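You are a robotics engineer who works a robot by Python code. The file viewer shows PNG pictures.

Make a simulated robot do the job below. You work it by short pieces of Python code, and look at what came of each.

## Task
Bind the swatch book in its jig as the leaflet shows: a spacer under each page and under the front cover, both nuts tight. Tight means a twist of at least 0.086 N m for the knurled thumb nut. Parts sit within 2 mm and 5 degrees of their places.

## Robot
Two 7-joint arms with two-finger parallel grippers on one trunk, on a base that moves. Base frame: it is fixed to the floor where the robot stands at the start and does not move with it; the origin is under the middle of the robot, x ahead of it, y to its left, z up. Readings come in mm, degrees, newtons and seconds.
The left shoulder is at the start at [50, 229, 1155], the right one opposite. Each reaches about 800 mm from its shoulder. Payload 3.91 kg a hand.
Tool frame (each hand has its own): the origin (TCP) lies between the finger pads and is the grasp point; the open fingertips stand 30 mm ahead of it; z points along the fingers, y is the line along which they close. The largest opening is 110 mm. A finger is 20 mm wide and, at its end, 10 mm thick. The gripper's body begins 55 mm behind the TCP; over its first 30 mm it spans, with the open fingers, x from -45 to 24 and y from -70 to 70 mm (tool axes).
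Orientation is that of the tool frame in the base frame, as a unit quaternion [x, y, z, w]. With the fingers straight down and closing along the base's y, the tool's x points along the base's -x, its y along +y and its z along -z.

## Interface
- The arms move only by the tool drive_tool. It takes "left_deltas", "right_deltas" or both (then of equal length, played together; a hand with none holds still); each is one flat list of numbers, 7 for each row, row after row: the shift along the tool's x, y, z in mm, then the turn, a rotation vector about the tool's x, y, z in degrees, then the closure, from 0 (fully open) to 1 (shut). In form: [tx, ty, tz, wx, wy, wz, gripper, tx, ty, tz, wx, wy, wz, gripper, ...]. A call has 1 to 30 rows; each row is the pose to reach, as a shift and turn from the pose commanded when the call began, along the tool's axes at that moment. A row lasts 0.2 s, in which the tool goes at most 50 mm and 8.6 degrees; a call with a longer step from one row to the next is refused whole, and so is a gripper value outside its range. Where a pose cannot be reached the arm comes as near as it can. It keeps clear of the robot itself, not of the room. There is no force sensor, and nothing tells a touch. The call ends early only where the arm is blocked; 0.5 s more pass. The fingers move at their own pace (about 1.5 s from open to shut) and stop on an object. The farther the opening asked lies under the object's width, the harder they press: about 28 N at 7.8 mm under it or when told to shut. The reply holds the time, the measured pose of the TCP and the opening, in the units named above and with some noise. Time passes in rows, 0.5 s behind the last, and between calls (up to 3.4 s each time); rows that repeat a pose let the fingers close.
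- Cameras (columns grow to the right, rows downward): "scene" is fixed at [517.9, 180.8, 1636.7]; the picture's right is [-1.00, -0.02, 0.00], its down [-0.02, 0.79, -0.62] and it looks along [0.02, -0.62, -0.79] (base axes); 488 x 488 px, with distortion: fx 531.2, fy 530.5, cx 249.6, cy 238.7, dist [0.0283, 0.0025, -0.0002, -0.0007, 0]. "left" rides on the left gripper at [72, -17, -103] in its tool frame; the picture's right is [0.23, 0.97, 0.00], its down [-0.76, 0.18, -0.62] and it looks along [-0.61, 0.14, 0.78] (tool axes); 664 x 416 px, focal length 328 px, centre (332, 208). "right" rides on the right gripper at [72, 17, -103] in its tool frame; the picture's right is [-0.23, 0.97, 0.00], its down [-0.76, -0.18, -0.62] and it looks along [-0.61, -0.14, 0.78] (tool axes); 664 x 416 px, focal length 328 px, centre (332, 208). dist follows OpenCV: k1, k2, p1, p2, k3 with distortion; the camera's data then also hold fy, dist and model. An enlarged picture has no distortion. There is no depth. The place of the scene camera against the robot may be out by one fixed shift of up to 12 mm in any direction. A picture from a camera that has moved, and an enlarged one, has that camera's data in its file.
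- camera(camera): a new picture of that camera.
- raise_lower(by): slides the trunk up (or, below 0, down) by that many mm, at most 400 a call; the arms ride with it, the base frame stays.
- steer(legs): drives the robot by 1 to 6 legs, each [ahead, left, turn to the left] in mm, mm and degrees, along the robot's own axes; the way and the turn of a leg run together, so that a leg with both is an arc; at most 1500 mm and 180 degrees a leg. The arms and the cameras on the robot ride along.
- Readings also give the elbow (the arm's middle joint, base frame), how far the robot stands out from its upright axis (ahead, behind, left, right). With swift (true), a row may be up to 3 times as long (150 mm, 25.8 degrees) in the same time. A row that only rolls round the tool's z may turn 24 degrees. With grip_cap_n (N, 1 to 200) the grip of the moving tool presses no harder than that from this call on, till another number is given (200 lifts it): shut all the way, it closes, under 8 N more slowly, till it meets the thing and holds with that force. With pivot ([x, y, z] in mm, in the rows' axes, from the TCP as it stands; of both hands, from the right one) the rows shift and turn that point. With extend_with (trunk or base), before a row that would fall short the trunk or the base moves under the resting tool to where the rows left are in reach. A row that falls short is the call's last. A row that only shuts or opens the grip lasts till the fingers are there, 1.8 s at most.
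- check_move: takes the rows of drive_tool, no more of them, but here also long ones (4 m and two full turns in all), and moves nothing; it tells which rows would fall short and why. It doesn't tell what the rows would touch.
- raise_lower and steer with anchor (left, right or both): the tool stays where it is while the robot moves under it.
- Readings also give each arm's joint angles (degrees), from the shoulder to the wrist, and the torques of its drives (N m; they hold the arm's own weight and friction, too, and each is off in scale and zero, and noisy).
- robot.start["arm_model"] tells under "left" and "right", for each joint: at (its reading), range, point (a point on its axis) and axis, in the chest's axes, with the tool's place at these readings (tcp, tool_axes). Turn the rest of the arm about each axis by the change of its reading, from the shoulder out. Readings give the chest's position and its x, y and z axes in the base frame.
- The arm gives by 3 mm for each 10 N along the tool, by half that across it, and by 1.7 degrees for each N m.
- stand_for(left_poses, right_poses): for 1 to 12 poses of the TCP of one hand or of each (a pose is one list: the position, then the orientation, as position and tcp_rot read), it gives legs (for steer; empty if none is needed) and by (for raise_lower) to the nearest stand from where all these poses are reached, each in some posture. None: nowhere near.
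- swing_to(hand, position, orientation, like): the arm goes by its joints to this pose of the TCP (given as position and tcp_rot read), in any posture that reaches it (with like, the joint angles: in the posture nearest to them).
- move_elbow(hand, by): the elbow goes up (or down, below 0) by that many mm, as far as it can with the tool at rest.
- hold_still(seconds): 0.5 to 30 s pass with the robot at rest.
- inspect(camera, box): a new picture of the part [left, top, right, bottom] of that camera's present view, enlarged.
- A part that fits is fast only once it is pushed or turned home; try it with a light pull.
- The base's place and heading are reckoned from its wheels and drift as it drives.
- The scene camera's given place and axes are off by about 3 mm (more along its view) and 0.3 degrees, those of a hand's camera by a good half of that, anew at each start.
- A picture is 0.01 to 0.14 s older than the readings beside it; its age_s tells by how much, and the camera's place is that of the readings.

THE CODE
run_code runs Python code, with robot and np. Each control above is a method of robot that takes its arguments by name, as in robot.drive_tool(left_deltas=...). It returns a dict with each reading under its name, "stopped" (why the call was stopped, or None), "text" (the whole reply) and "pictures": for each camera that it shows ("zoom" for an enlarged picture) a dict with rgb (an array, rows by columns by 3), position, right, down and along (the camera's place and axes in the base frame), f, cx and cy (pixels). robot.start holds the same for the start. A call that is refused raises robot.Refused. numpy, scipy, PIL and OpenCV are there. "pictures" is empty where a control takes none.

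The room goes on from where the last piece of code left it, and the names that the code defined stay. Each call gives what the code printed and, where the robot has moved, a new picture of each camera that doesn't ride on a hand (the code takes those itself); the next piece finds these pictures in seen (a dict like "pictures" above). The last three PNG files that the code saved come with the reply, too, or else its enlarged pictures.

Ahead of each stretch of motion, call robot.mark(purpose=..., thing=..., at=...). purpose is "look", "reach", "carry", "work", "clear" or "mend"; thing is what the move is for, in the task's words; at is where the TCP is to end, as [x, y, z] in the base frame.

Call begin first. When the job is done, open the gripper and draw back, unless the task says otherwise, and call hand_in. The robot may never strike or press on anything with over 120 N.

Request:
begin()

```text
The code runs in /workdir/runs/start0.
time_s: 0.0
left_position: [351.2, -8.5, 1129.4]
left_tcp_rot: [0.0, 1.0, 0.0, 0.0]
left_finger_gap: 109.9
left_joint angles: [105.2, 13.3, -75.5, 101.2, -71.4, 104.1, -87.9]
left_joint torques: [10.66, 2.04, 6.04, 0.5, -0.09, -0.21, 0.02]
left_elbow: [342.8, 282.2, 1236.7]
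right_position: [318.4, -361.2, 1088.5]
right_tcp_rot: [0.001, 1.0, -0.001, -0.001]
right_finger_gap: 110.0
right_joint angles: [-5.7, 102.5, 24.7, 123.7, -69.0, 98.3, -141.4]
right_joint torques: [5.27, 8.9, 6.48, -2.37, -0.14, -0.02, -0.09]
right_elbow: [73.3, -529.4, 1228.7]
trunk travel left (down, up): [-375.0, 128.0]
robot x, y, heading: [5.0, 1.8, -0.1]
stands out: [411.0, 295.0, 337.0, 599.0]
chest position: [0.7, -0.4, 1154.8]
chest axes: [[1.0, 0.0, 0.0], [0.0, 1.0, 0.0], [0.0, 0.0, 1.0]]
at 0 s; pictures: scene
```

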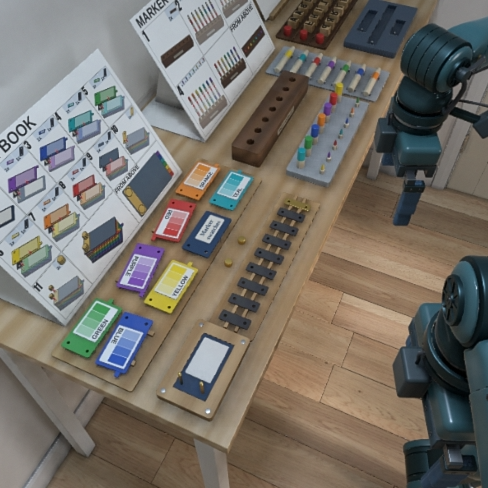

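```python
import numpy as np, cv2, json
from PIL import Image
print({k:v for k,v in robot.start.items() if k not in('pictures','text','arm_model')})
print(robot.start['arm_model'])
def save(p,name,s=1):
    im=Image.fromarray(p['rgb'])
    if s!=1: im=im.resize((int(im.width*s),int(im.height*s)),Image.LANCZOS)
    im.save(name)
r=robot.inspect(camera='scene',box=[0,40,200,330]); z=r['pictures']['zoom']; print(z['rgb'].shape,{k:v for k,v in z.items() if k!='rgb'}); save(z,'a.png')
r=robot.camera(camera='left'); save(r['pictures']['left'],'b.png');print({k:v for k,v in r['pictures']['left'].items() if k!='rgb'})
r=robot.camera(camera='right'); save(r['pictures']['right'],'c.png')
```

```text
{'stopped': None, 'time_s': 0.0, 'left_position': [351.2, -8.5, 1129.4], 'left_tcp_rot': [0.0, 1.0, 0.0, 0.0], 'left_finger_gap': 109.9, 'left_joint angles': [105.2, 13.3, -75.5, 101.2, -71.4, 104.1, -87.9], 'left_joint torques': [10.66, 2.04, 6.04, 0.5, -0.09, -0.21, 0.02], 'left_elbow': [342.8, 282.2, 1236.7], 'right_position': [318.4, -361.2, 1088.5], 'right_tcp_rot': [0.001, 1.0, -0.001, -0.001], 'right_finger_gap': 110.0, 'right_joint angles': [-5.7, 102.5, 24.7, 123.7, -69.0, 98.3, -141.4], 'right_joint torques': [5.27, 8.9, 6.48, -2.37, -0.14, -0.02, -0.09], 'right_elbow': [73.3, -529.4, 1228.7], 'trunk travel left (down, up)': [-375.0, 128.0], 'robot x, y, heading': [5.0, 1.8, -0.1], 'stands out': [411.0, 295.0, 337.0, 599.0], 'chest position': [0.7, -0.4, 1154.8], 'chest axes': [[1.0, 0.0, 0.0], [0.0, 1.0, 0.0], [0.0, 0.0, 1.0]]}
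{'left': {'at': [105.21, 13.32, -75.5, 101.22, -71.44, 104.15, -87.86], 'range': [[-66.0, 170.0], [-23.0, 147.0], [-147.0, 147.0], [2.0, 144.0], [-164.0, 164.0], [-115.0, 115.0], [-172.0, 172.0]], 'point': [[50.0, 164.6, 0.0], [50.0, 229.0, 0.0], [137.3, 250.4, 23.7], [344.1, 281.6, 85.2], [359.6, 189.4, 114.8], [352.3, -8.2, 164.7], [352.3, -8.2, 109.7]], 'axis': [[0.0, -1.0, 0.0], [-0.2624, 0.0, 0.965], [-0.939, -0.2304, -0.2553], [0.3097, -0.2436, -0.9191], [0.036, 0.9689, -0.2447], [0.9993, -0.0371, 0.0002], [-0.0002, 0.0002, 1.0]], 'slides': [False, False, False, False, False, False, False], 'tcp': [352.3, -8.3, -25.3], 'tool_axes': [[-1.0, -0.0003, -0.0002], [-0.0003, 1.0, -0.0002], [0.0002, -0.0002, -1.0]]}, 'right': {'at': [-5.69, 102.5, 24.72, 123.72, -69.0, 98.26, -141.42], 'range': [[-66.0, 170.0], [-23.0, 147.0], [-147.0, 147.0], [2.0, 144.0], [-164.0, 164.0], [-115.0, 115.0], [-172.0, 172.0]], 'point': [[50.0, -164.6, 0.0], [50.0, -229.0, 0.0], [52.0, -319.8, 20.0], [75.5, -529.8, 73.1], [160.6, -485.8, 94.0], [318.5, -359.9, 123.2], [318.5, -359.9, 68.2]], 'axis': [[0.0, -1.0, 0.0], [-0.9951, 0.0, 0.0991], [0.0214, -0.9763, 0.2154], [-0.3282, 0.1967, 0.9239], [0.7736, 0.6172, 0.1434], [-0.6237, 0.7817, -0.0001], [-0.0001, -0.0002, -1.0]], 'slides': [False, False, False, False, False, False, False], 'tcp': [318.4, -359.9, -66.8], 'tool_axes': [[-1.0, -0.0001, 0.0001], [-0.0001, 1.0, -0.0002], [-0.0001, -0.0002, -1.0]]}}
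(488, 488, 3) {'position': array([ 517.9,  180.8, 1636.7]), 'right': array([-0.9997, -0.0245,  0.    ]), 'down': array([-0.0193,  0.7861, -0.6178]), 'along': array([ 0.0151, -0.6177, -0.7863]), 'f': 895.7, 'cx': 420.3, 'cy': 333.9, 'age_s': 0.027}
{'position': array([ 278.5,  -24.5, 1234.1]), 'right': array([-0.2297,  0.9733, -0.0011]), 'down': array([0.7607, 0.1803, 0.6235]), 'along': array([ 0.607 ,  0.1424, -0.7818]), 'f': 327.8, 'cx': 332.0, 'cy': 208.0, 'age_s': 0.029}
at 0 s; pictures: a.png, b.png, c.png
```

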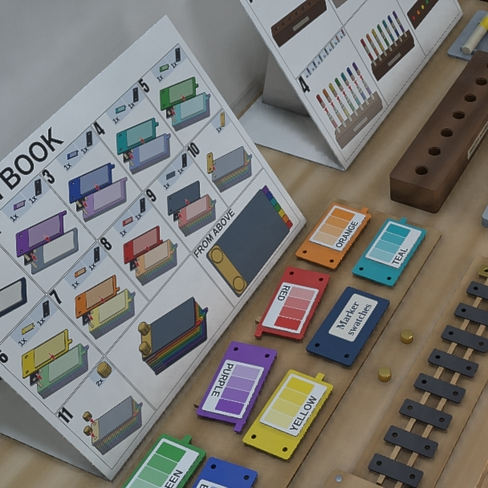

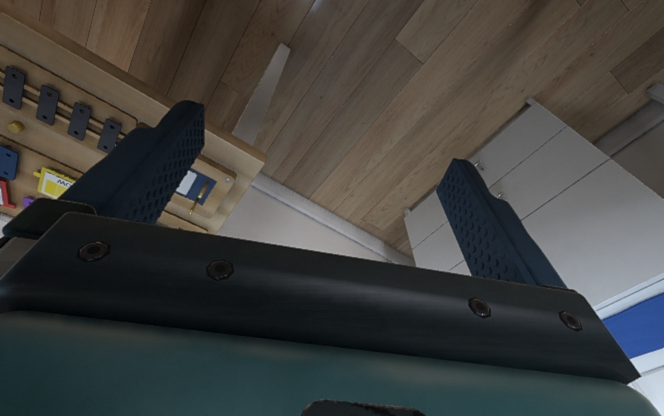

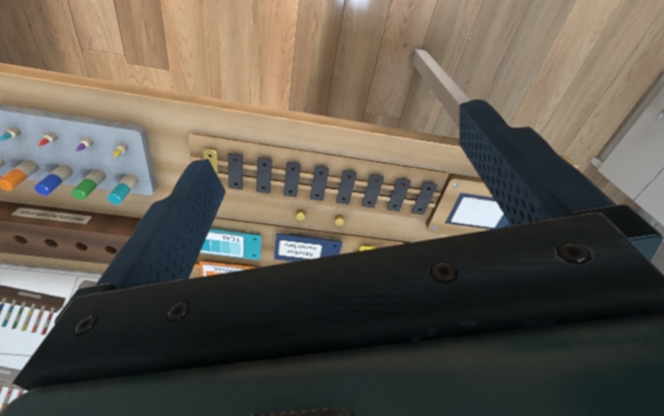

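```python
def zoom(box,name,cam='scene',s=2):
    r=robot.inspect(camera=cam,box=box); z=r['pictures']['zoom']; save(z,name,s); return z
z1=zoom([0,130,90,220],'a.png');z2=zoom([60,70,150,160],'b.png');z3=zoom([0,200,110,320],'c.png')
```

```text
at 0 s; pictures: a.png, b.png, c.png
```

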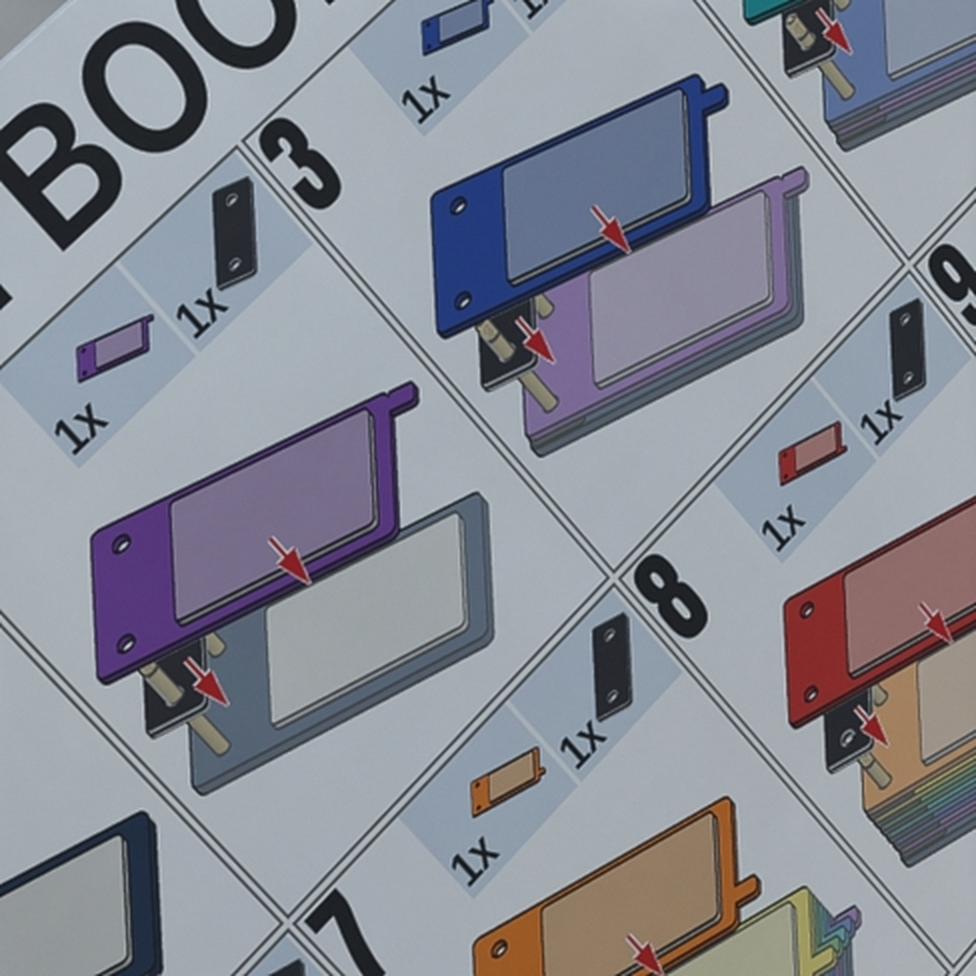

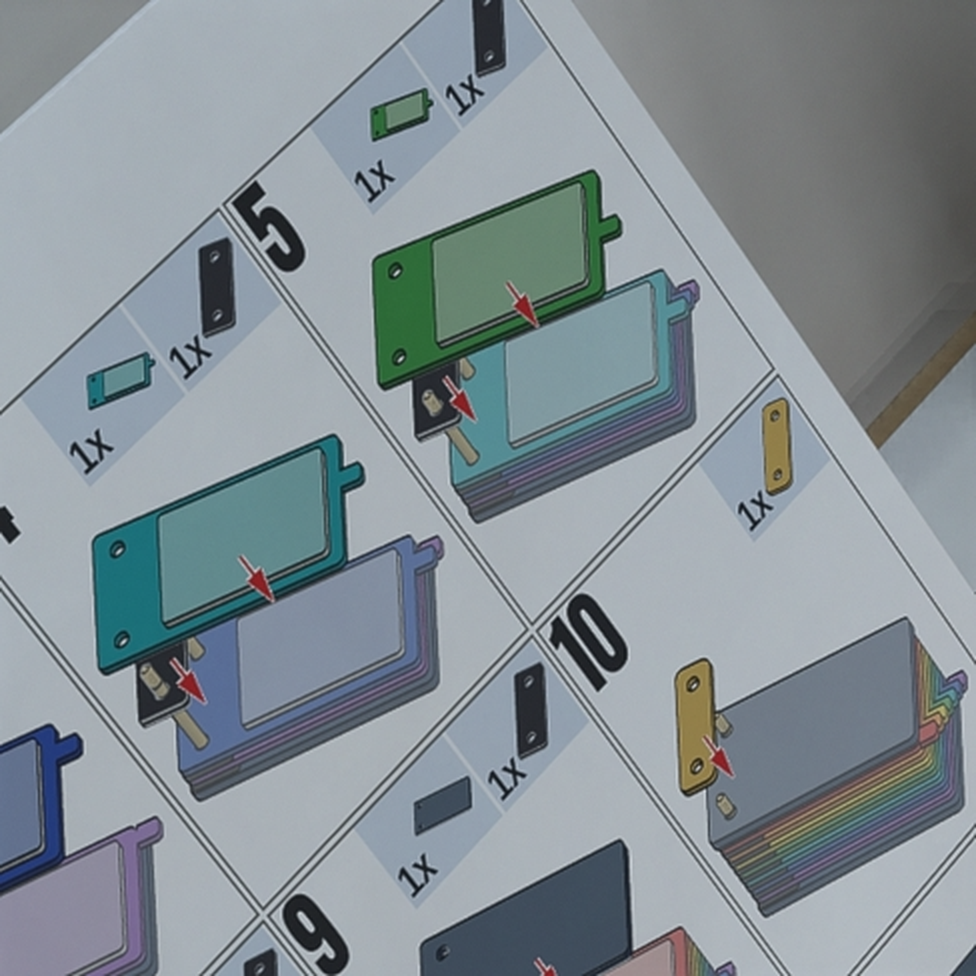

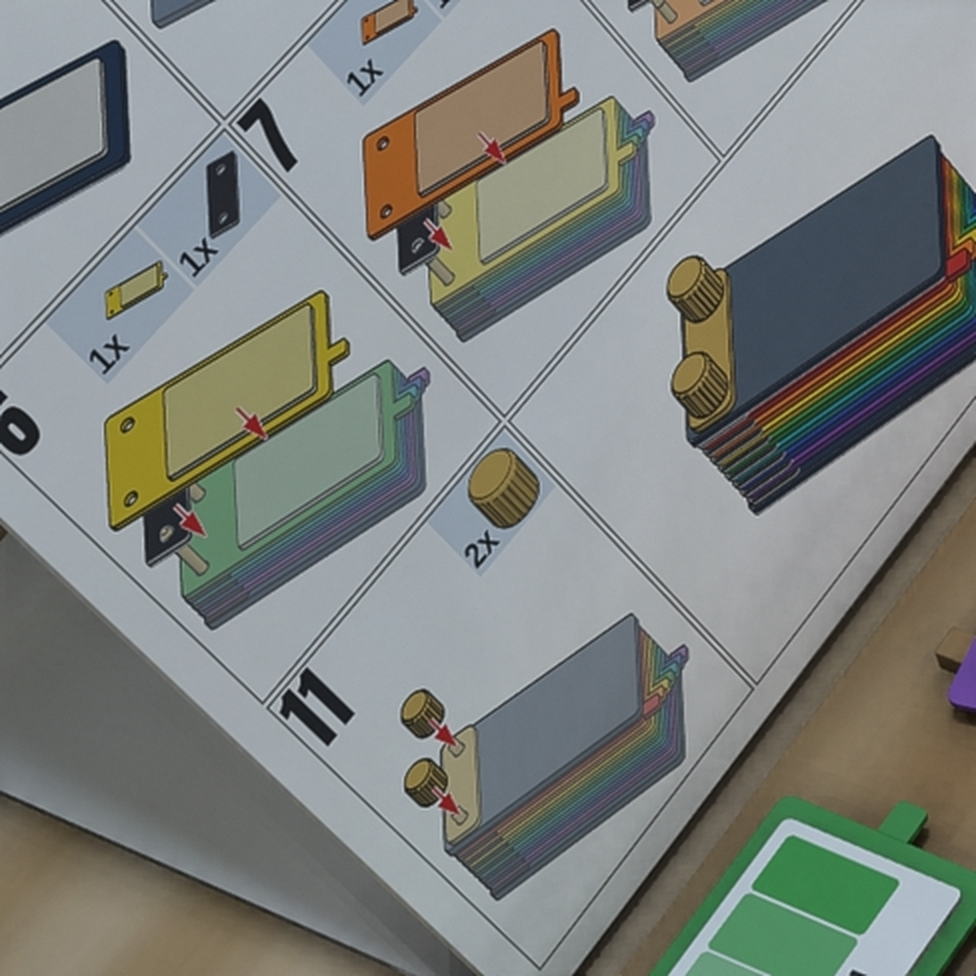

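```python
z1=zoom([95,125,185,225],'a.png');z2=zoom([60,195,145,280],'b.png');z3=zoom([155,315,260,425],'c.png')
```

```text
at 0 s; pictures: a.png, b.png, c.png
```

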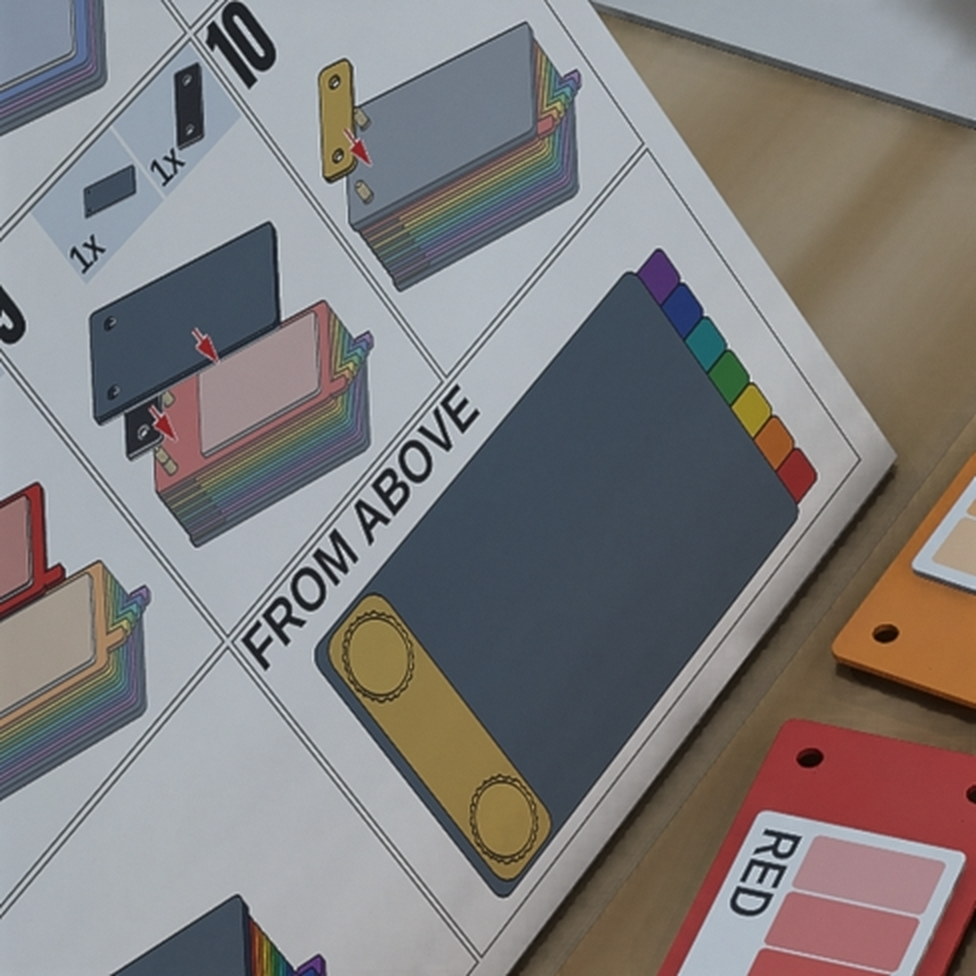

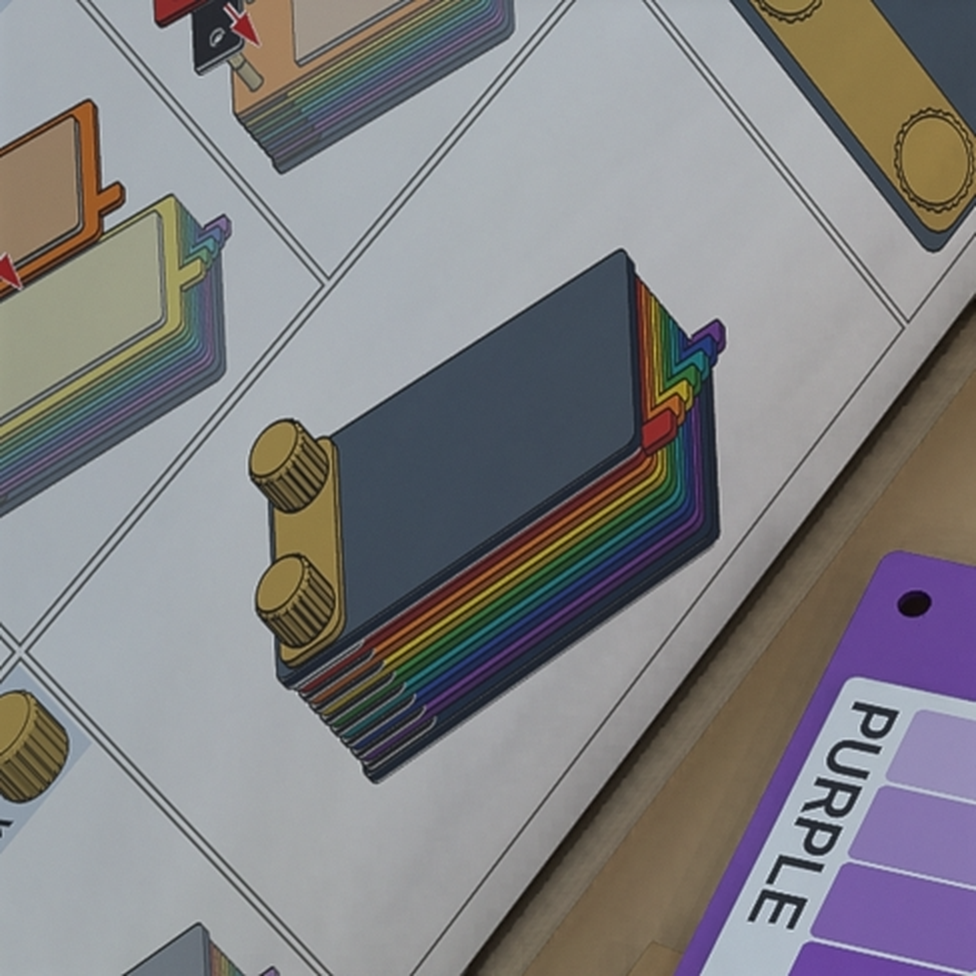

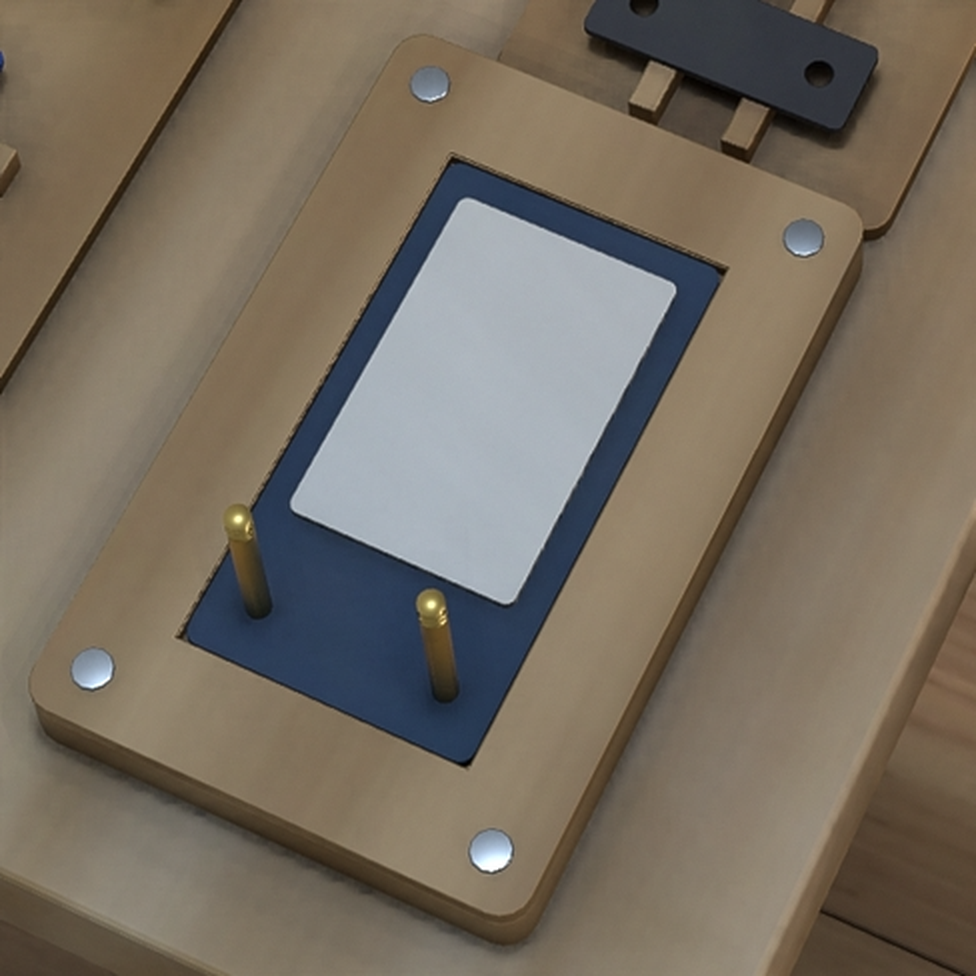

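```python
z1=zoom([50,270,180,400],'a.png');z2=zoom([140,150,270,280],'b.png');z3=zoom([200,190,340,340],'c.png')
```

```text
at 0 s; pictures: a.png, b.png, c.png
```

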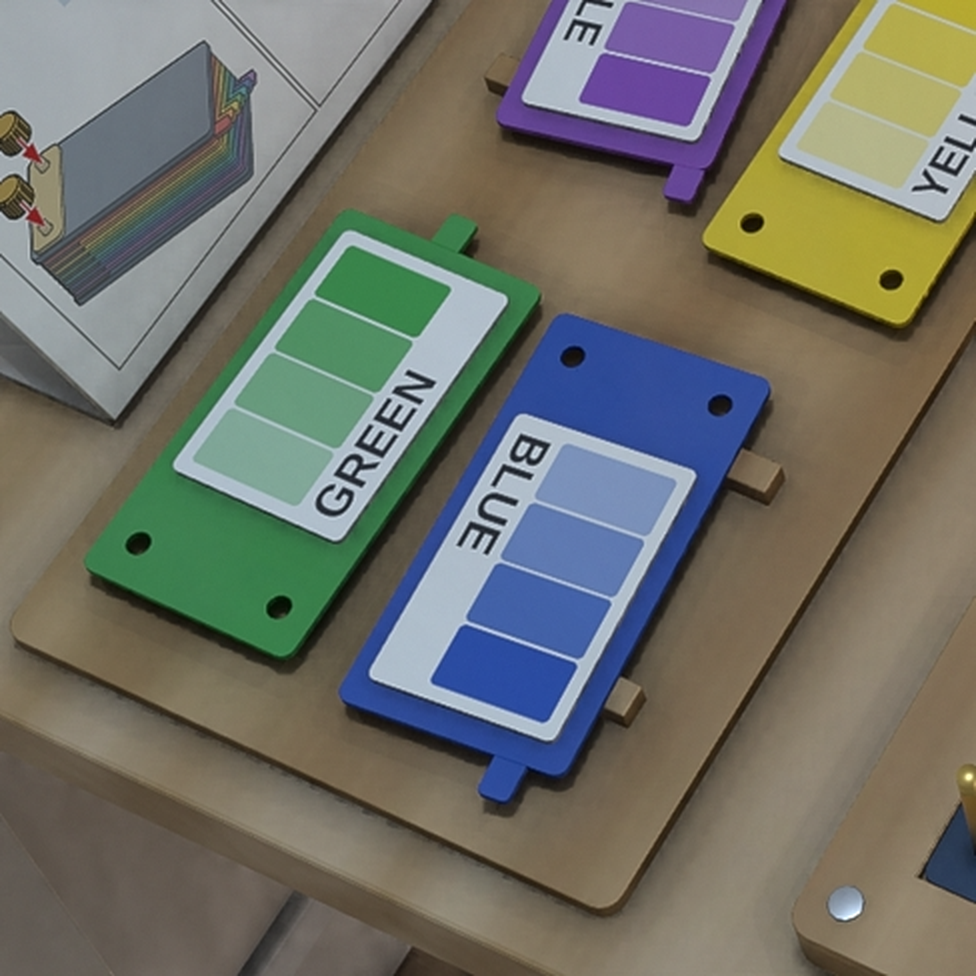

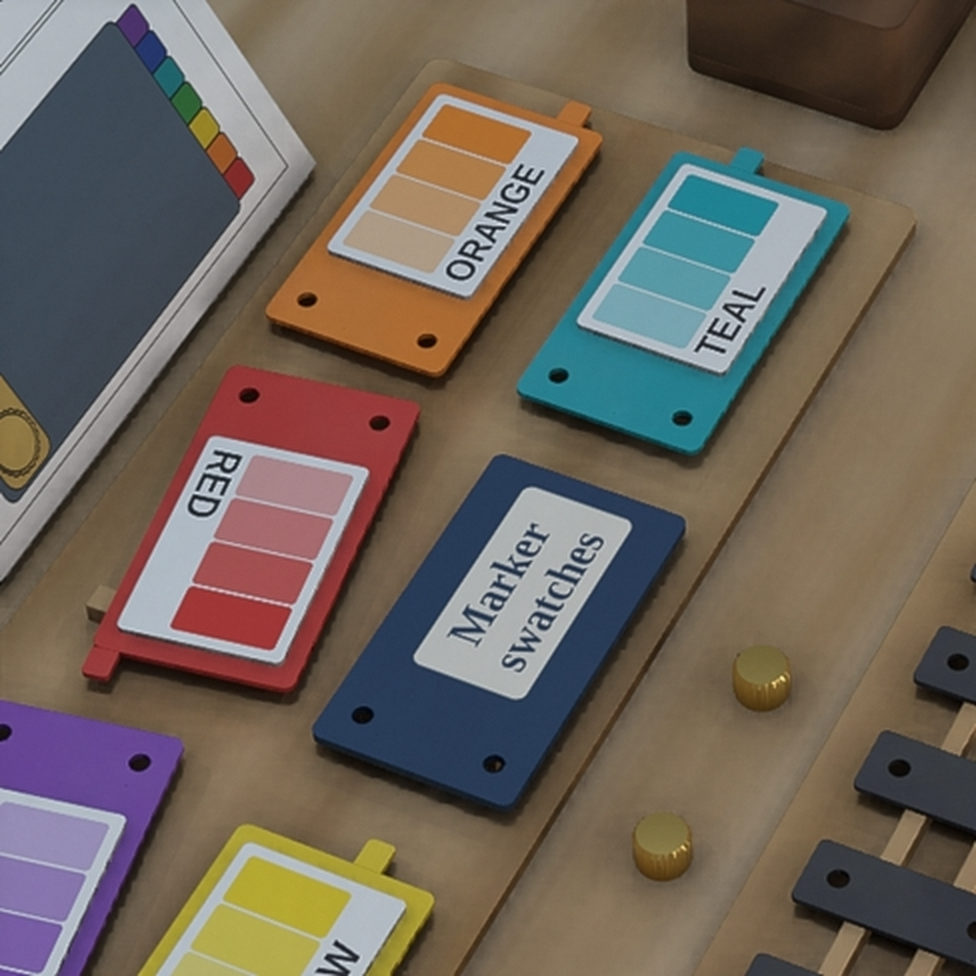

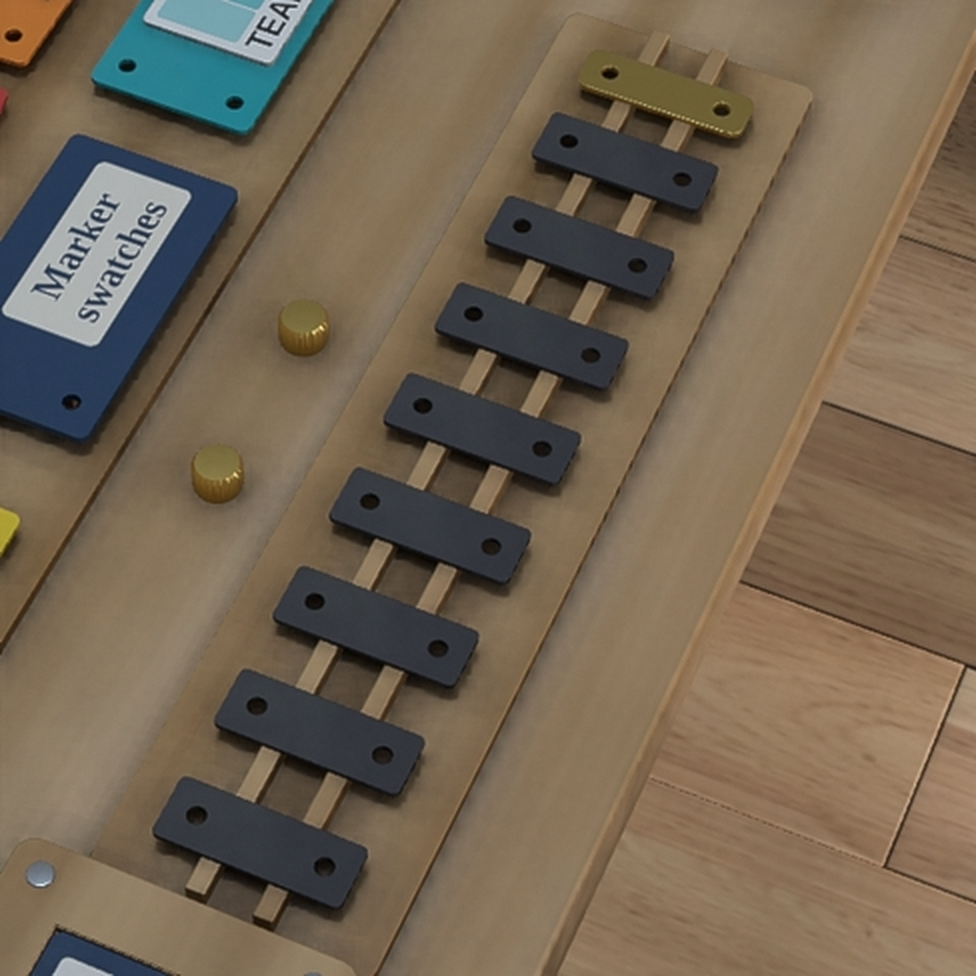

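```python
zr1=zoom([180,130,330,230],'a.png','right',1.5);zr2=zoom([320,150,520,250],'b.png','right',1.5);zl1=zoom([140,130,270,240],'c.png','left',1.5)
for z in(zr1,zr2,zl1): print(z['rgb'].shape,{k:v for k,v in z.items() if k!='rgb'})
```

```text
(416, 664, 3) {'position': array([ 246. , -343.3, 1191.9]), 'right': array([ 2.258e-01,  9.742e-01, -8.000e-04]), 'down': array([ 0.7613, -0.176 ,  0.6241]), 'along': array([ 0.6077, -0.1415, -0.7814]), 'f': 1363.6, 'cx': 652.3, 'cy': 324.5, 'age_s': 0.017}
(416, 664, 3) {'position': array([ 246. , -343.3, 1191.9]), 'right': array([ 2.258e-01,  9.742e-01, -8.000e-04]), 'down': array([ 0.7613, -0.176 ,  0.6241]), 'along': array([ 0.6077, -0.1415, -0.7814]), 'f': 1088.3, 'cx': 39.8, 'cy': 234.6, 'age_s': 0.017}
(416, 664, 3) {'position': array([ 278.5,  -24.5, 1234.1]), 'right': array([-0.2297,  0.9733, -0.0011]), 'down': array([0.7607, 0.1803, 0.6235]), 'along': array([ 0.607 ,  0.1424, -0.7818]), 'f': 1239.7, 'cx': 812.3, 'cy': 295.0, 'age_s': 0.029}
at 0 s; pictures: a.png, b.png, c.png
```

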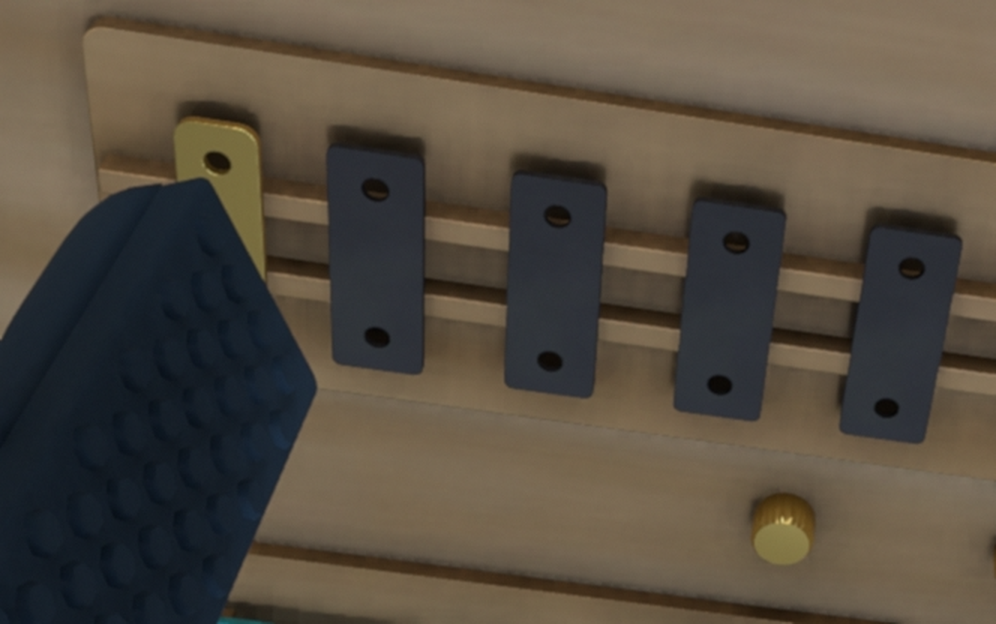

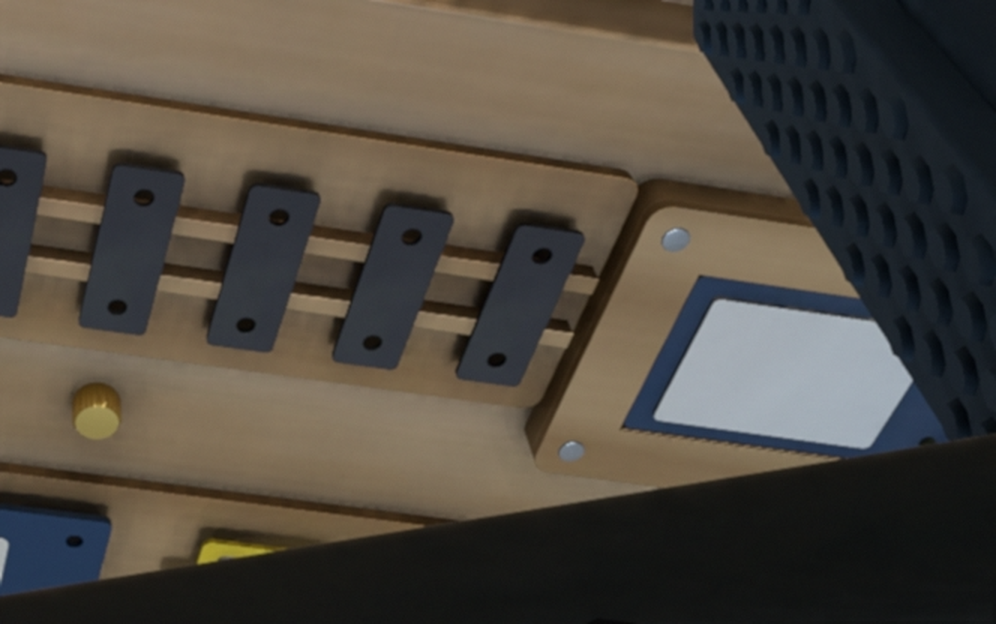

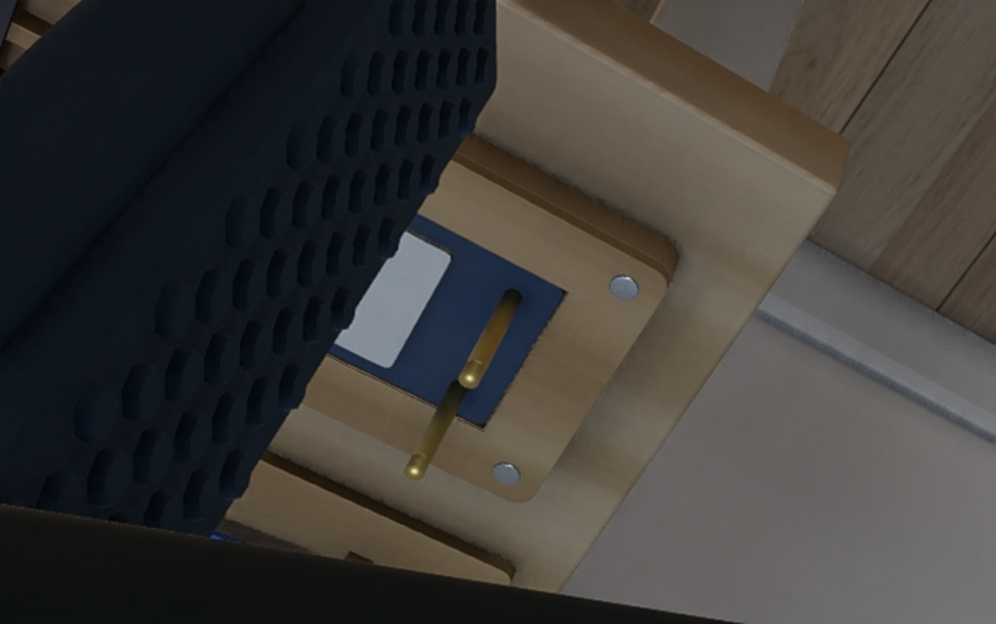

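```python
def ray(p,u,v,s=1):
    u=u/s;v=v/s
    d=np.array(p['along'])+np.array(p['right'])*(u-p['cx'])/p['f']+np.array(p['down'])*(v-p['cy'])/p['f']
    return np.array(p['position'],float),d/np.linalg.norm(d)
def tri(rays):
    A=np.zeros((3,3));b=np.zeros(3)
    for o,d in rays:
        M=np.eye(3)-np.outer(d,d);A+=M;b+=M@o
    x=np.linalg.solve(A,b)
    return x,[round(float(np.linalg.norm(np.cross(x-o,d))),2) for o,d in rays]
def onz(p,u,v,z,s=1):
    o,d=ray(p,u,v,s);return o+d*(z-o[2])/d[2]
def proj(p,X):
    X=np.atleast_2d(X)-np.array(p['position']);w=X@np.array(p['along'])
    return np.stack([p['cx']+p['f']*(X@np.array(p['right']))/w,p['cy']+p['f']*(X@np.array(p['down']))/w],-1)
np.set_printoptions(precision=2,suppress=True,linewidth=160)
zS=z3; zP1=z1; zP2=z2
zJ=robot.inspect(camera='scene',box=[155,315,260,425])['pictures']['zoom']
pairs=[('brass n',(722,109),zr1,(217,162)),('8n',(682,179),zr1,(375,189)),('8f',(568,141),zr1,(377,337)),('7n',(637,265),zr1,(557,215)),('7f',(522,226),zr1,(549,361)),('6n',(591,355),zr1,(736,242)),('6f',(473,314),zr1,(719,384)),('5n',(542,448),zr1,(911,267)),('5f',(423,405),zr1,(886,408)),
('4n',(491,546),zr2,(144,197)),('4f',(370,501),zr2,(117,307)),('3n',(438,648),zr2,(279,217)),('3f',(314,601),zr2,(246,325)),('2n',(382,755),zr2,(411,237)),('2f',(257,706),zr2,(372,342)),('1n',(325,867),zr2,(542,256)),('1f',(197,815),zr2,(496,359)),('nutB',(303,314),zr1,(781,543)),('nutA',(217,461),zr2,(96,424))]
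for n,a,z,b in pairs: print(n,*tri([ray(zS,*a,2),ray(z,*b,1.5)]))
for n,a,z,b in [('post n',(431,605),zl1,(470,377)),('post f',(238,520),zl1,(414,468)),('base n',(445,692),zl1,(513,297)),('scr n',(491,850),zl1,(624,287)),('scr f',(92,667),zl1,(507,473)),('scr n2',(803,237),zr2,(676,239)),('scr f2',(429,83),zr2,(571,451)),('cor n',(469,768),zl1,(567,292)),('cor f',(177,637),zl1,(484,428)),('cor n2',(728,268),zr2,(699,275)),('cor f2',(452,153),zr2,(622,429))]:
    print(n,*tri([ray(zJ,*a,2),ray(z,*b,1.5)]))
```

```text
brass n [ 418.89 -548.07  816.62] [1.71, 1.71]
8n [ 432.45 -518.55  816.65] [1.78, 1.78]
8f [ 467.84 -533.56  816.38] [1.76, 1.76]
7n [ 447.22 -483.44  816.77] [1.96, 1.96]
7f [ 482.44 -498.36  816.66] [1.7, 1.7]
6n [ 461.86 -448.08  817.38] [1.9, 1.9]
6f [ 497.26 -463.24  816.73] [1.9, 1.9]
5n [ 476.64 -413.21  817.4 ] [2.1, 2.1]
5f [ 511.83 -427.98  817.54] [1.98, 1.98]
4n [ 491.47 -378.    817.63] [2.15, 2.15]
4f [ 526.61 -392.88  817.6 ] [2.08, 2.08]
3n [ 506.24 -342.99  817.79] [2.18, 2.18]
3f [ 541.56 -357.81  817.66] [2.23, 2.23]
2n [ 521.23 -308.11  817.64] [2.13, 2.13]
2f [ 556.18 -322.84  817.55] [2.22, 2.22]
1n [ 535.77 -272.94  817.94] [2.12, 2.12]
1f [ 570.87 -287.93  817.6 ] [2.3, 2.3]
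nutB [ 548.63 -464.33  813.26] [2.19, 2.19]
nutA [ 571.98 -408.82  813.82] [1.94, 1.94]
post n [ 600.75 -148.59  850.27] [1.85, 1.85]
post f [ 636.22 -163.88  849.37] [1.79, 1.79]
base n [ 600.83 -148.17  813.33] [1.52, 1.52]
scr n [ 590.23 -118.97  813.98] [1.85, 1.85]
scr f [ 664.77 -150.31  814.14] [2.12, 2.12]
scr n2 [ 537.63 -236.88  819.22] [2.45, 2.45]
scr f2 [ 611.78 -268.07  819.06] [2.48, 2.48]
cor n [ 595.31 -133.82  814.05] [1.67, 1.67]
cor f [ 650.35 -157.08  812.58] [2.01, 2.01]
cor n2 [ 551.81 -230.33  818.91] [2.26, 2.26]
cor f2 [ 605.97 -252.75  819.33] [2.59, 2.59]
at 0 s; pictures: 017_zoom.png
```

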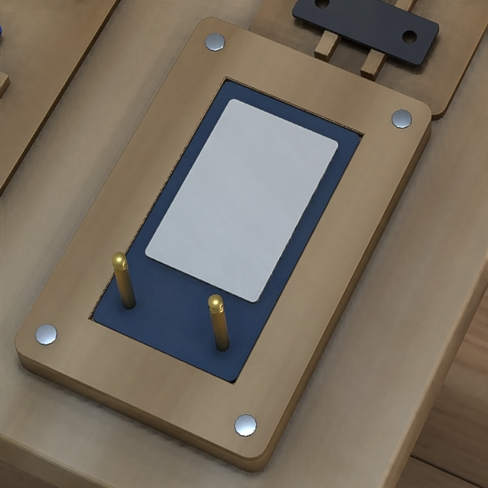

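```python
th=np.radians(-22.8)
def T(p): 
    p=np.array(p);c,s=np.cos(th),np.sin(th)
    return np.array([c*p[0]+s*p[1],-s*p[0]+c*p[1],p[2]])
zA=robot.inspect(camera='scene',box=[0,0,488,488])['pictures']['zoom']
print({k:v for k,v in zA.items() if k!='rgb'})
# rectified top view at z=817
def rect(p,z,a0,a1,l0,l1,res=1.5):
    A=np.arange(a1,a0,-1/res);L=np.arange(l1,l0,-1/res)
    LL,AA=np.meshgrid(L,A);c,s=np.cos(th),np.sin(th)
    X=np.stack([c*AA-s*LL,s*AA+c*LL,np.full_like(AA,z)],-1).reshape(-1,3)
    uv=proj(p,X).reshape(*AA.shape,2).astype(np.float32)-0.5
    return cv2.remap(p['rgb'],uv[...,0],uv[...,1],cv2.INTER_CUBIC)
zB=robot.inspect(camera='scene',box=[30,140,350,460])['pictures']['zoom']
im=rect(zB,817,500,950,-450,200,1.6).copy()
for a in range(500,951,50):
    y=int((950-a)*1.6);cv2.line(im,(0,y),(15,y),(255,0,0),1);cv2.putText(im,str(a),(16,y+4),0,0.4,(255,0,0))
for l in range(-450,201,50):
    x=int((200-l)*1.6);cv2.line(im,(x,0),(x,15),(255,0,0),1);cv2.putText(im,str(l),(x-10,28),0,0.4,(255,0,0))
Image.fromarray(im).save('a.png')
z=zoom([0,250,150,400],'b.png'); zL=z
z=zoom([300,230,488,488],'c.png')
```

```text
{'position': array([ 517.9,  180.8, 1636.7]), 'right': array([-1.  , -0.02,  0.  ]), 'down': array([-0.02,  0.79, -0.62]), 'along': array([ 0.02, -0.62, -0.79]), 'f': 533.7, 'cx': 249.2, 'cy': 238.6, 'age_s': 0.027}
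at 0 s; pictures: a.png, b.png, c.png
```

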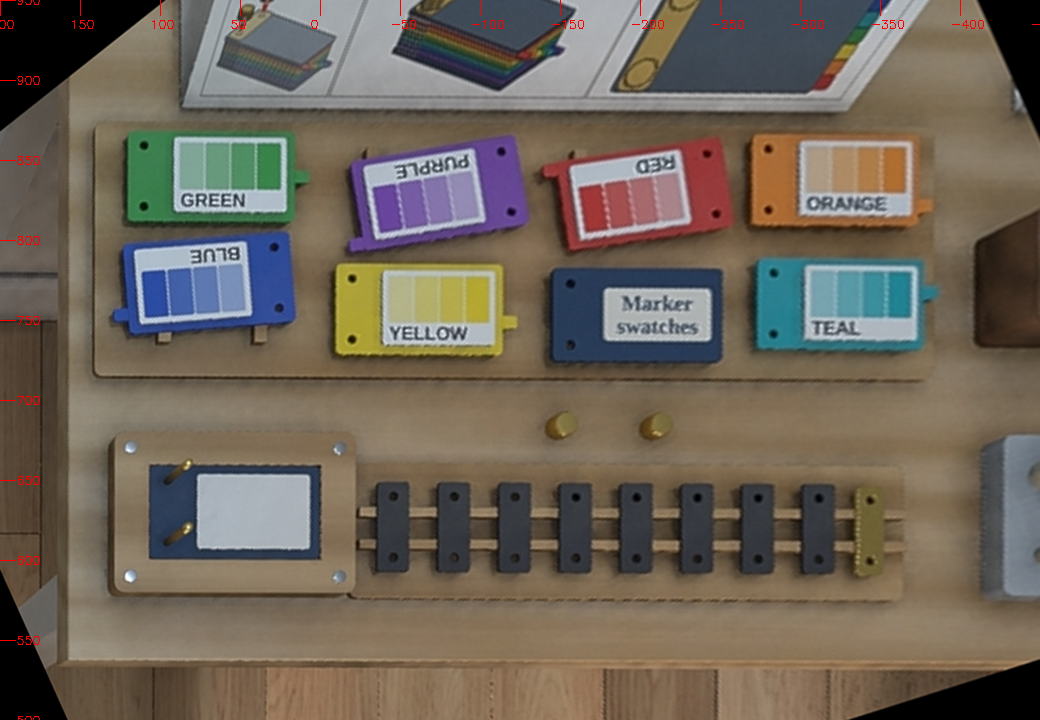

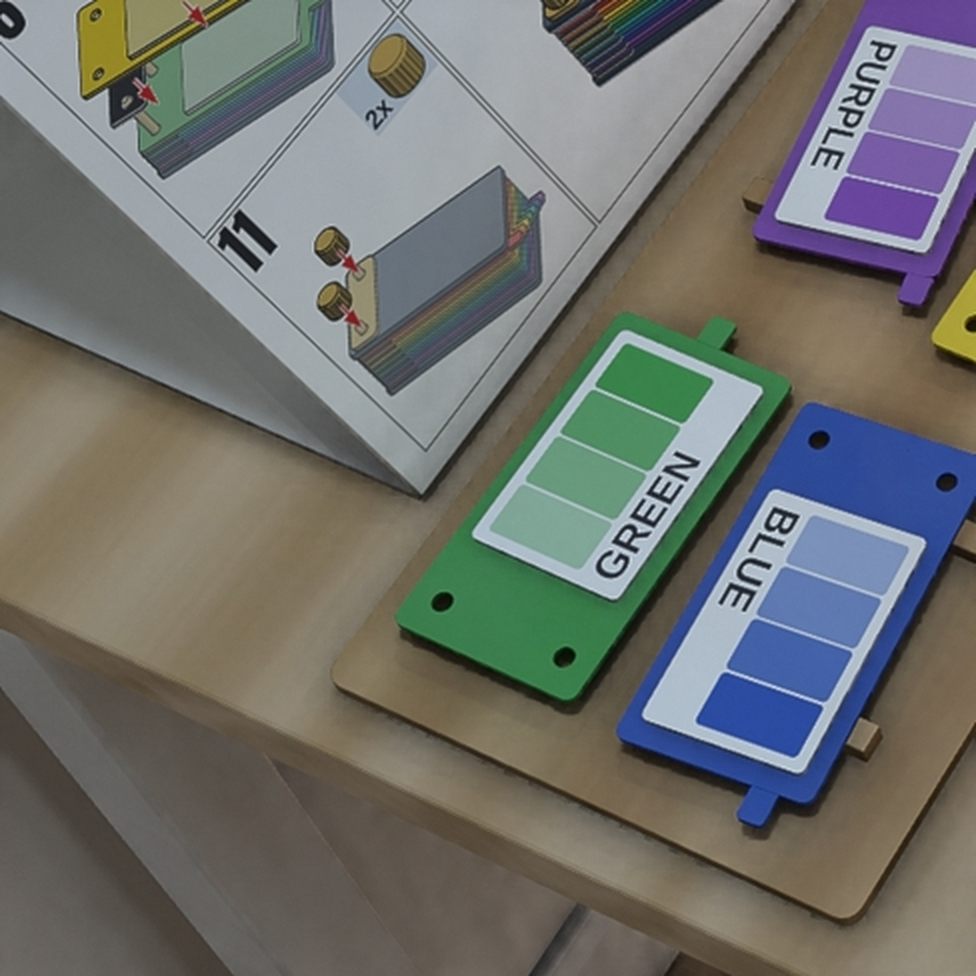

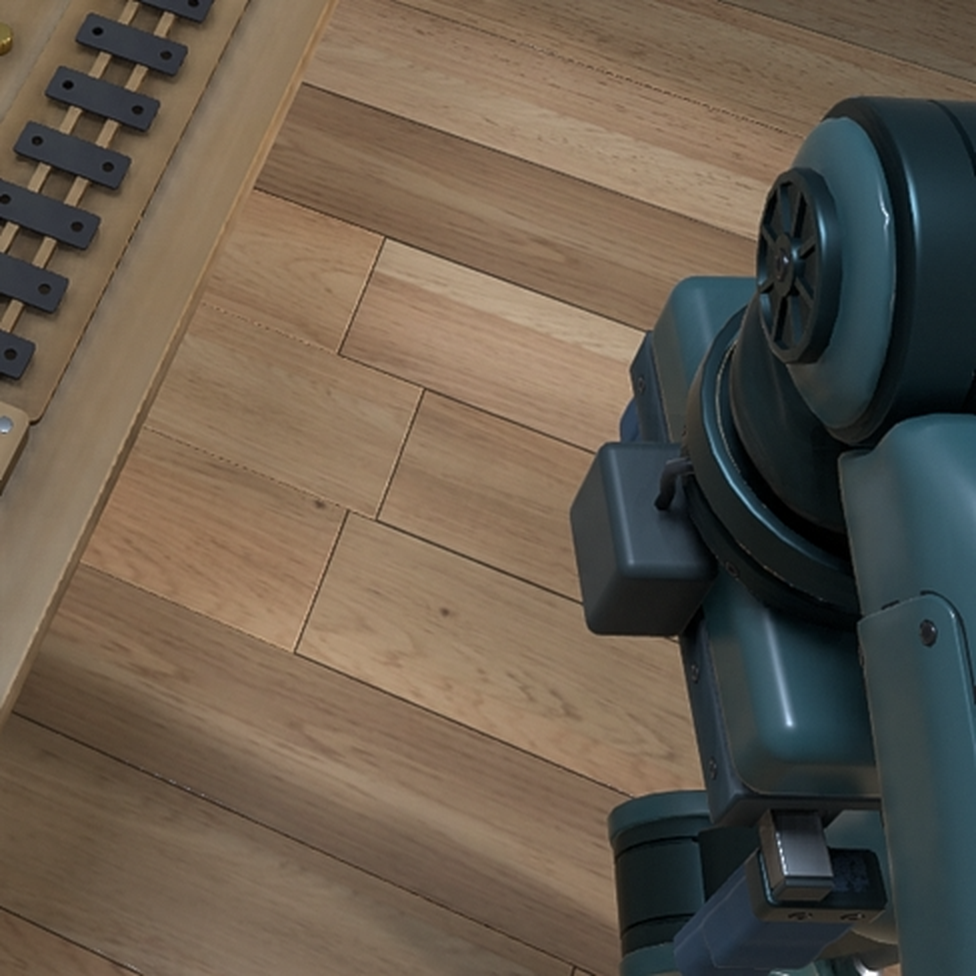

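```python
from scipy.spatial.transform import Rotation as Rot
from scipy.optimize import least_squares
AM=robot.start['arm_model']
def fk(q,side='left',allpts=False):
    m=AM[side];R=np.eye(3);t=np.zeros(3);pts=[]
    for i in range(7):
        p=np.array(m['point'][i]);a=np.array(m['axis'][i]);a=a/np.linalg.norm(a)
        pts.append(R@p+t)
        Ri=Rot.from_rotvec(a*np.radians(q[i]-m['at'][i])).as_matrix()
        t=R@(p-Ri@p)+t;R=R@Ri
    P=R@np.array(m['tcp'])+t;Q=R@np.array(m['tool_axes']).T
    return (P,Q,pts) if allpts else (P,Q)
def Rdown(psi):
    c,s=np.cos(np.radians(psi)),np.sin(np.radians(psi))
    return np.array([[c,s,0],[s,-c,0],[0,0,-1.]])
def ik(P,Q,q0,side='left',w=0.02):
    rg=np.array(AM[side]['range']);mid=rg.mean(1);half=(rg[:,1]-rg[:,0])/2
    def f(q):
        p,r=fk(q,side)
        return np.r_[p-P,Rot.from_matrix(r@Q.T).as_rotvec()*300,w*(q-q0),1.0*((q-mid)/half)**4]
    s=least_squares(f,np.clip(q0,rg[:,0]+1,rg[:,1]-1),bounds=(rg[:,0],rg[:,1]))
    return s.x,np.linalg.norm(s.fun[:6])
# leaflet slope
bl=T(onz(zA,181,172,800));print('leaflet bottom right',bl)
o,d=ray(zA,97,49);o=T(o);d=T(d);t=(bl[1]-o[1])/d[1];print('top right',o+d*t)
targets={'jig':(630,96,845,90),'jigpg':(630,70,845,90),'jigblue0':(630,54,850,0),'jigblue180':(630,54,850,-180),'S1':(620,-44,843,90),'brass':(619,-343,843,90),'green':(839,85,843,90),'purple':(834,-95,843,-80),'red':(832,-220,843,-83),'orange':(837,-305,843,90),'teal':(760,-308,843,90),'blue0':(772,70,843,5),'blue180':(772,70,843,-175),'nut':(688,-215,836,0)}
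q0=np.array(AM['left']['at'])
for (ab,lb,zc) in [(300,-250,1155),(320,-300,1155),(320,-300,1100)]:
    print(ab,lb,zc)
    for k,(a,l,z,psi) in targets.items():
        P=np.array([a-ab,l-lb,z-zc]);qi=np.array([60,40,-50,80,-70,90,psi+30.])
        q,e=ik(P,Rdown(psi),qi);print('  ',k,q.round(0),round(e,1),fk(q,allpts=True)[2][3].round(0))
z=zoom([380,400,488,488],'c.png',s=1)
```

```text
leaflet bottom right [ 891.17 -341.31  800.  ]
top right [1041.78 -341.31 1064.04]
300 -250 1155
   jig [  42.   80.  -63.  123. -108.   77.  133.] 0.0 [105. 531. -47.]
   jigpg [  42.   76.  -63.  125. -110.   80.  138.] 0.0 [119. 526. -62.]
   jigblue0 [  44.   74.  -63.  126. -110.   82.   51.] 0.0 [128. 522. -68.]
   jigblue180 [  44.   74.  -64.  126. -110.   82. -129.] 0.0 [128. 522. -68.]
   S1 [  45.   56.  -66.  129. -118.   93.  157.] 0.0 [ 188.  476. -128.]
   brass [  43.   -4.  -70.   96. -138.  112.  172.] 0.0 [ 266.  187. -219.]
   green [  65.   46.  -71.   73. -106.   85.  114.] 0.0 [259. 440. -91.]
   purple [  68.   28.  -77.   76. -109.   87.  -34.] 0.0 [ 314.  359. -101.]
   red [  71.   10.  -82.   65. -109.   86.  -28.] 0.0 [343. 263. -97.]
   orange [  73.   -7.  -84.   46. -107.   84.  143.] 0.0 [343. 172. -85.]
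   teal [  68.    1.  -82.   73. -113.   90.  160.] 0.0 [ 339.  217. -113.]
   blue0 [  58.   56.  -68.   93. -108.   86.   40.] 0.0 [215. 474. -95.]
   blue180 [  58.   56.  -68.   93. -108.   86. -140.] 0.0 [216. 475. -93.]
   nut [  62.   22.  -82.  103. -116.   93.   79.] 0.0 [ 312.  326. -136.]
320 -300 1155
   jig [  42.   90.  -67.  122. -104.   69.  125.] 0.0 [ 70. 539. -10.]
   jigpg [  42.   87.  -66.  125. -106.   72.  130.] 0.0 [ 81. 537. -22.]
   jigblue0 [  42.   85.  -65.  126. -107.   74.   43.] 0.0 [ 87. 536. -28.]
   jigblue180 [  42.   85.  -65.  126. -107.   74. -137.] 0.0 [ 87. 536. -28.]
   S1 [  40.   68.  -64.  133. -117.   87.  152.] 0.0 [142. 510. -95.]
   brass [  39.    4.  -68.  108. -139.  115.  172.] 2.7 [ 250.  231. -238.]
   green [  62.   53.  -68.   75. -105.   84.  109.] 0.0 [231. 465. -88.]
   purple [  65.   37.  -75.   84. -109.   88.  -36.] 0.0 [ 287.  401. -104.]
   red [  69.   20.  -80.   78. -110.   88.  -27.] 0.0 [ 329.  318. -105.]
   orange [  71.    6.  -82.   65. -110.   87.  148.] 0.0 [ 344.  240. -100.]
   teal [  65.   12.  -80.   86. -115.   93.  162.] 0.0 [ 330.  272. -127.]
   blue0 [  54.   63.  -65.   95. -106.   84.   34.] 0.0 [182. 497. -85.]
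   blue180 [  55.   63.  -66.   95. -106.   84. -146.] 0.0 [182. 497. -83.]
   nut [  59.   31.  -80.  113. -117.   94.   78.] 0.0 [ 286.  374. -140.]
320 -300 1100
   jig [ 48.  93. -63. 125. -97.  77. 123.] 0.0 [ 56. 540.   7.]
   jigpg [ 48.  90. -62. 128. -99.  79. 129.] 0.0 [ 69. 539.  -4.]
   jigblue0 [ 48.  88. -61. 130. -99.  81.  42.] 0.0 [ 78. 538. -11.]
   jigblue180 [  48.   88.  -61.  130.  -99.   81. -138.] 0.0 [ 77. 538. -11.]
   S1 [  49.   70.  -61.  137. -107.   92.  153.] 0.0 [147. 515. -73.]
   brass [  46.    5.  -66.  110. -130.  115.  172.] 32.0 [ 277.  236. -212.]
   green [  67.   55.  -68.   78. -103.   91.  111.] 0.0 [231. 472. -67.]
   purple [  71.   39.  -74.   87. -105.   93.  -34.] 0.0 [292. 408. -78.]
   red [  74.   21.  -79.   81. -105.   93.  -25.] 0.0 [336. 324. -76.]
   orange [  76.    7.  -81.   69. -105.   92.  150.] 0.0 [352. 246. -71.]
   teal [  72.   12.  -80.   90. -108.   96.  165.] 0.0 [343. 275. -92.]
   blue0 [  60.   65.  -63.   98. -102.   91.   35.] 0.0 [182. 502. -67.]
   blue180 [  60.   65.  -64.   98. -102.   91. -145.] 0.0 [182. 502. -65.]
   nut [  67.   32.  -79.  116. -108.   97.   81.] 0.0 [ 302.  377. -105.]
at 0 s; pictures: c.png
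```

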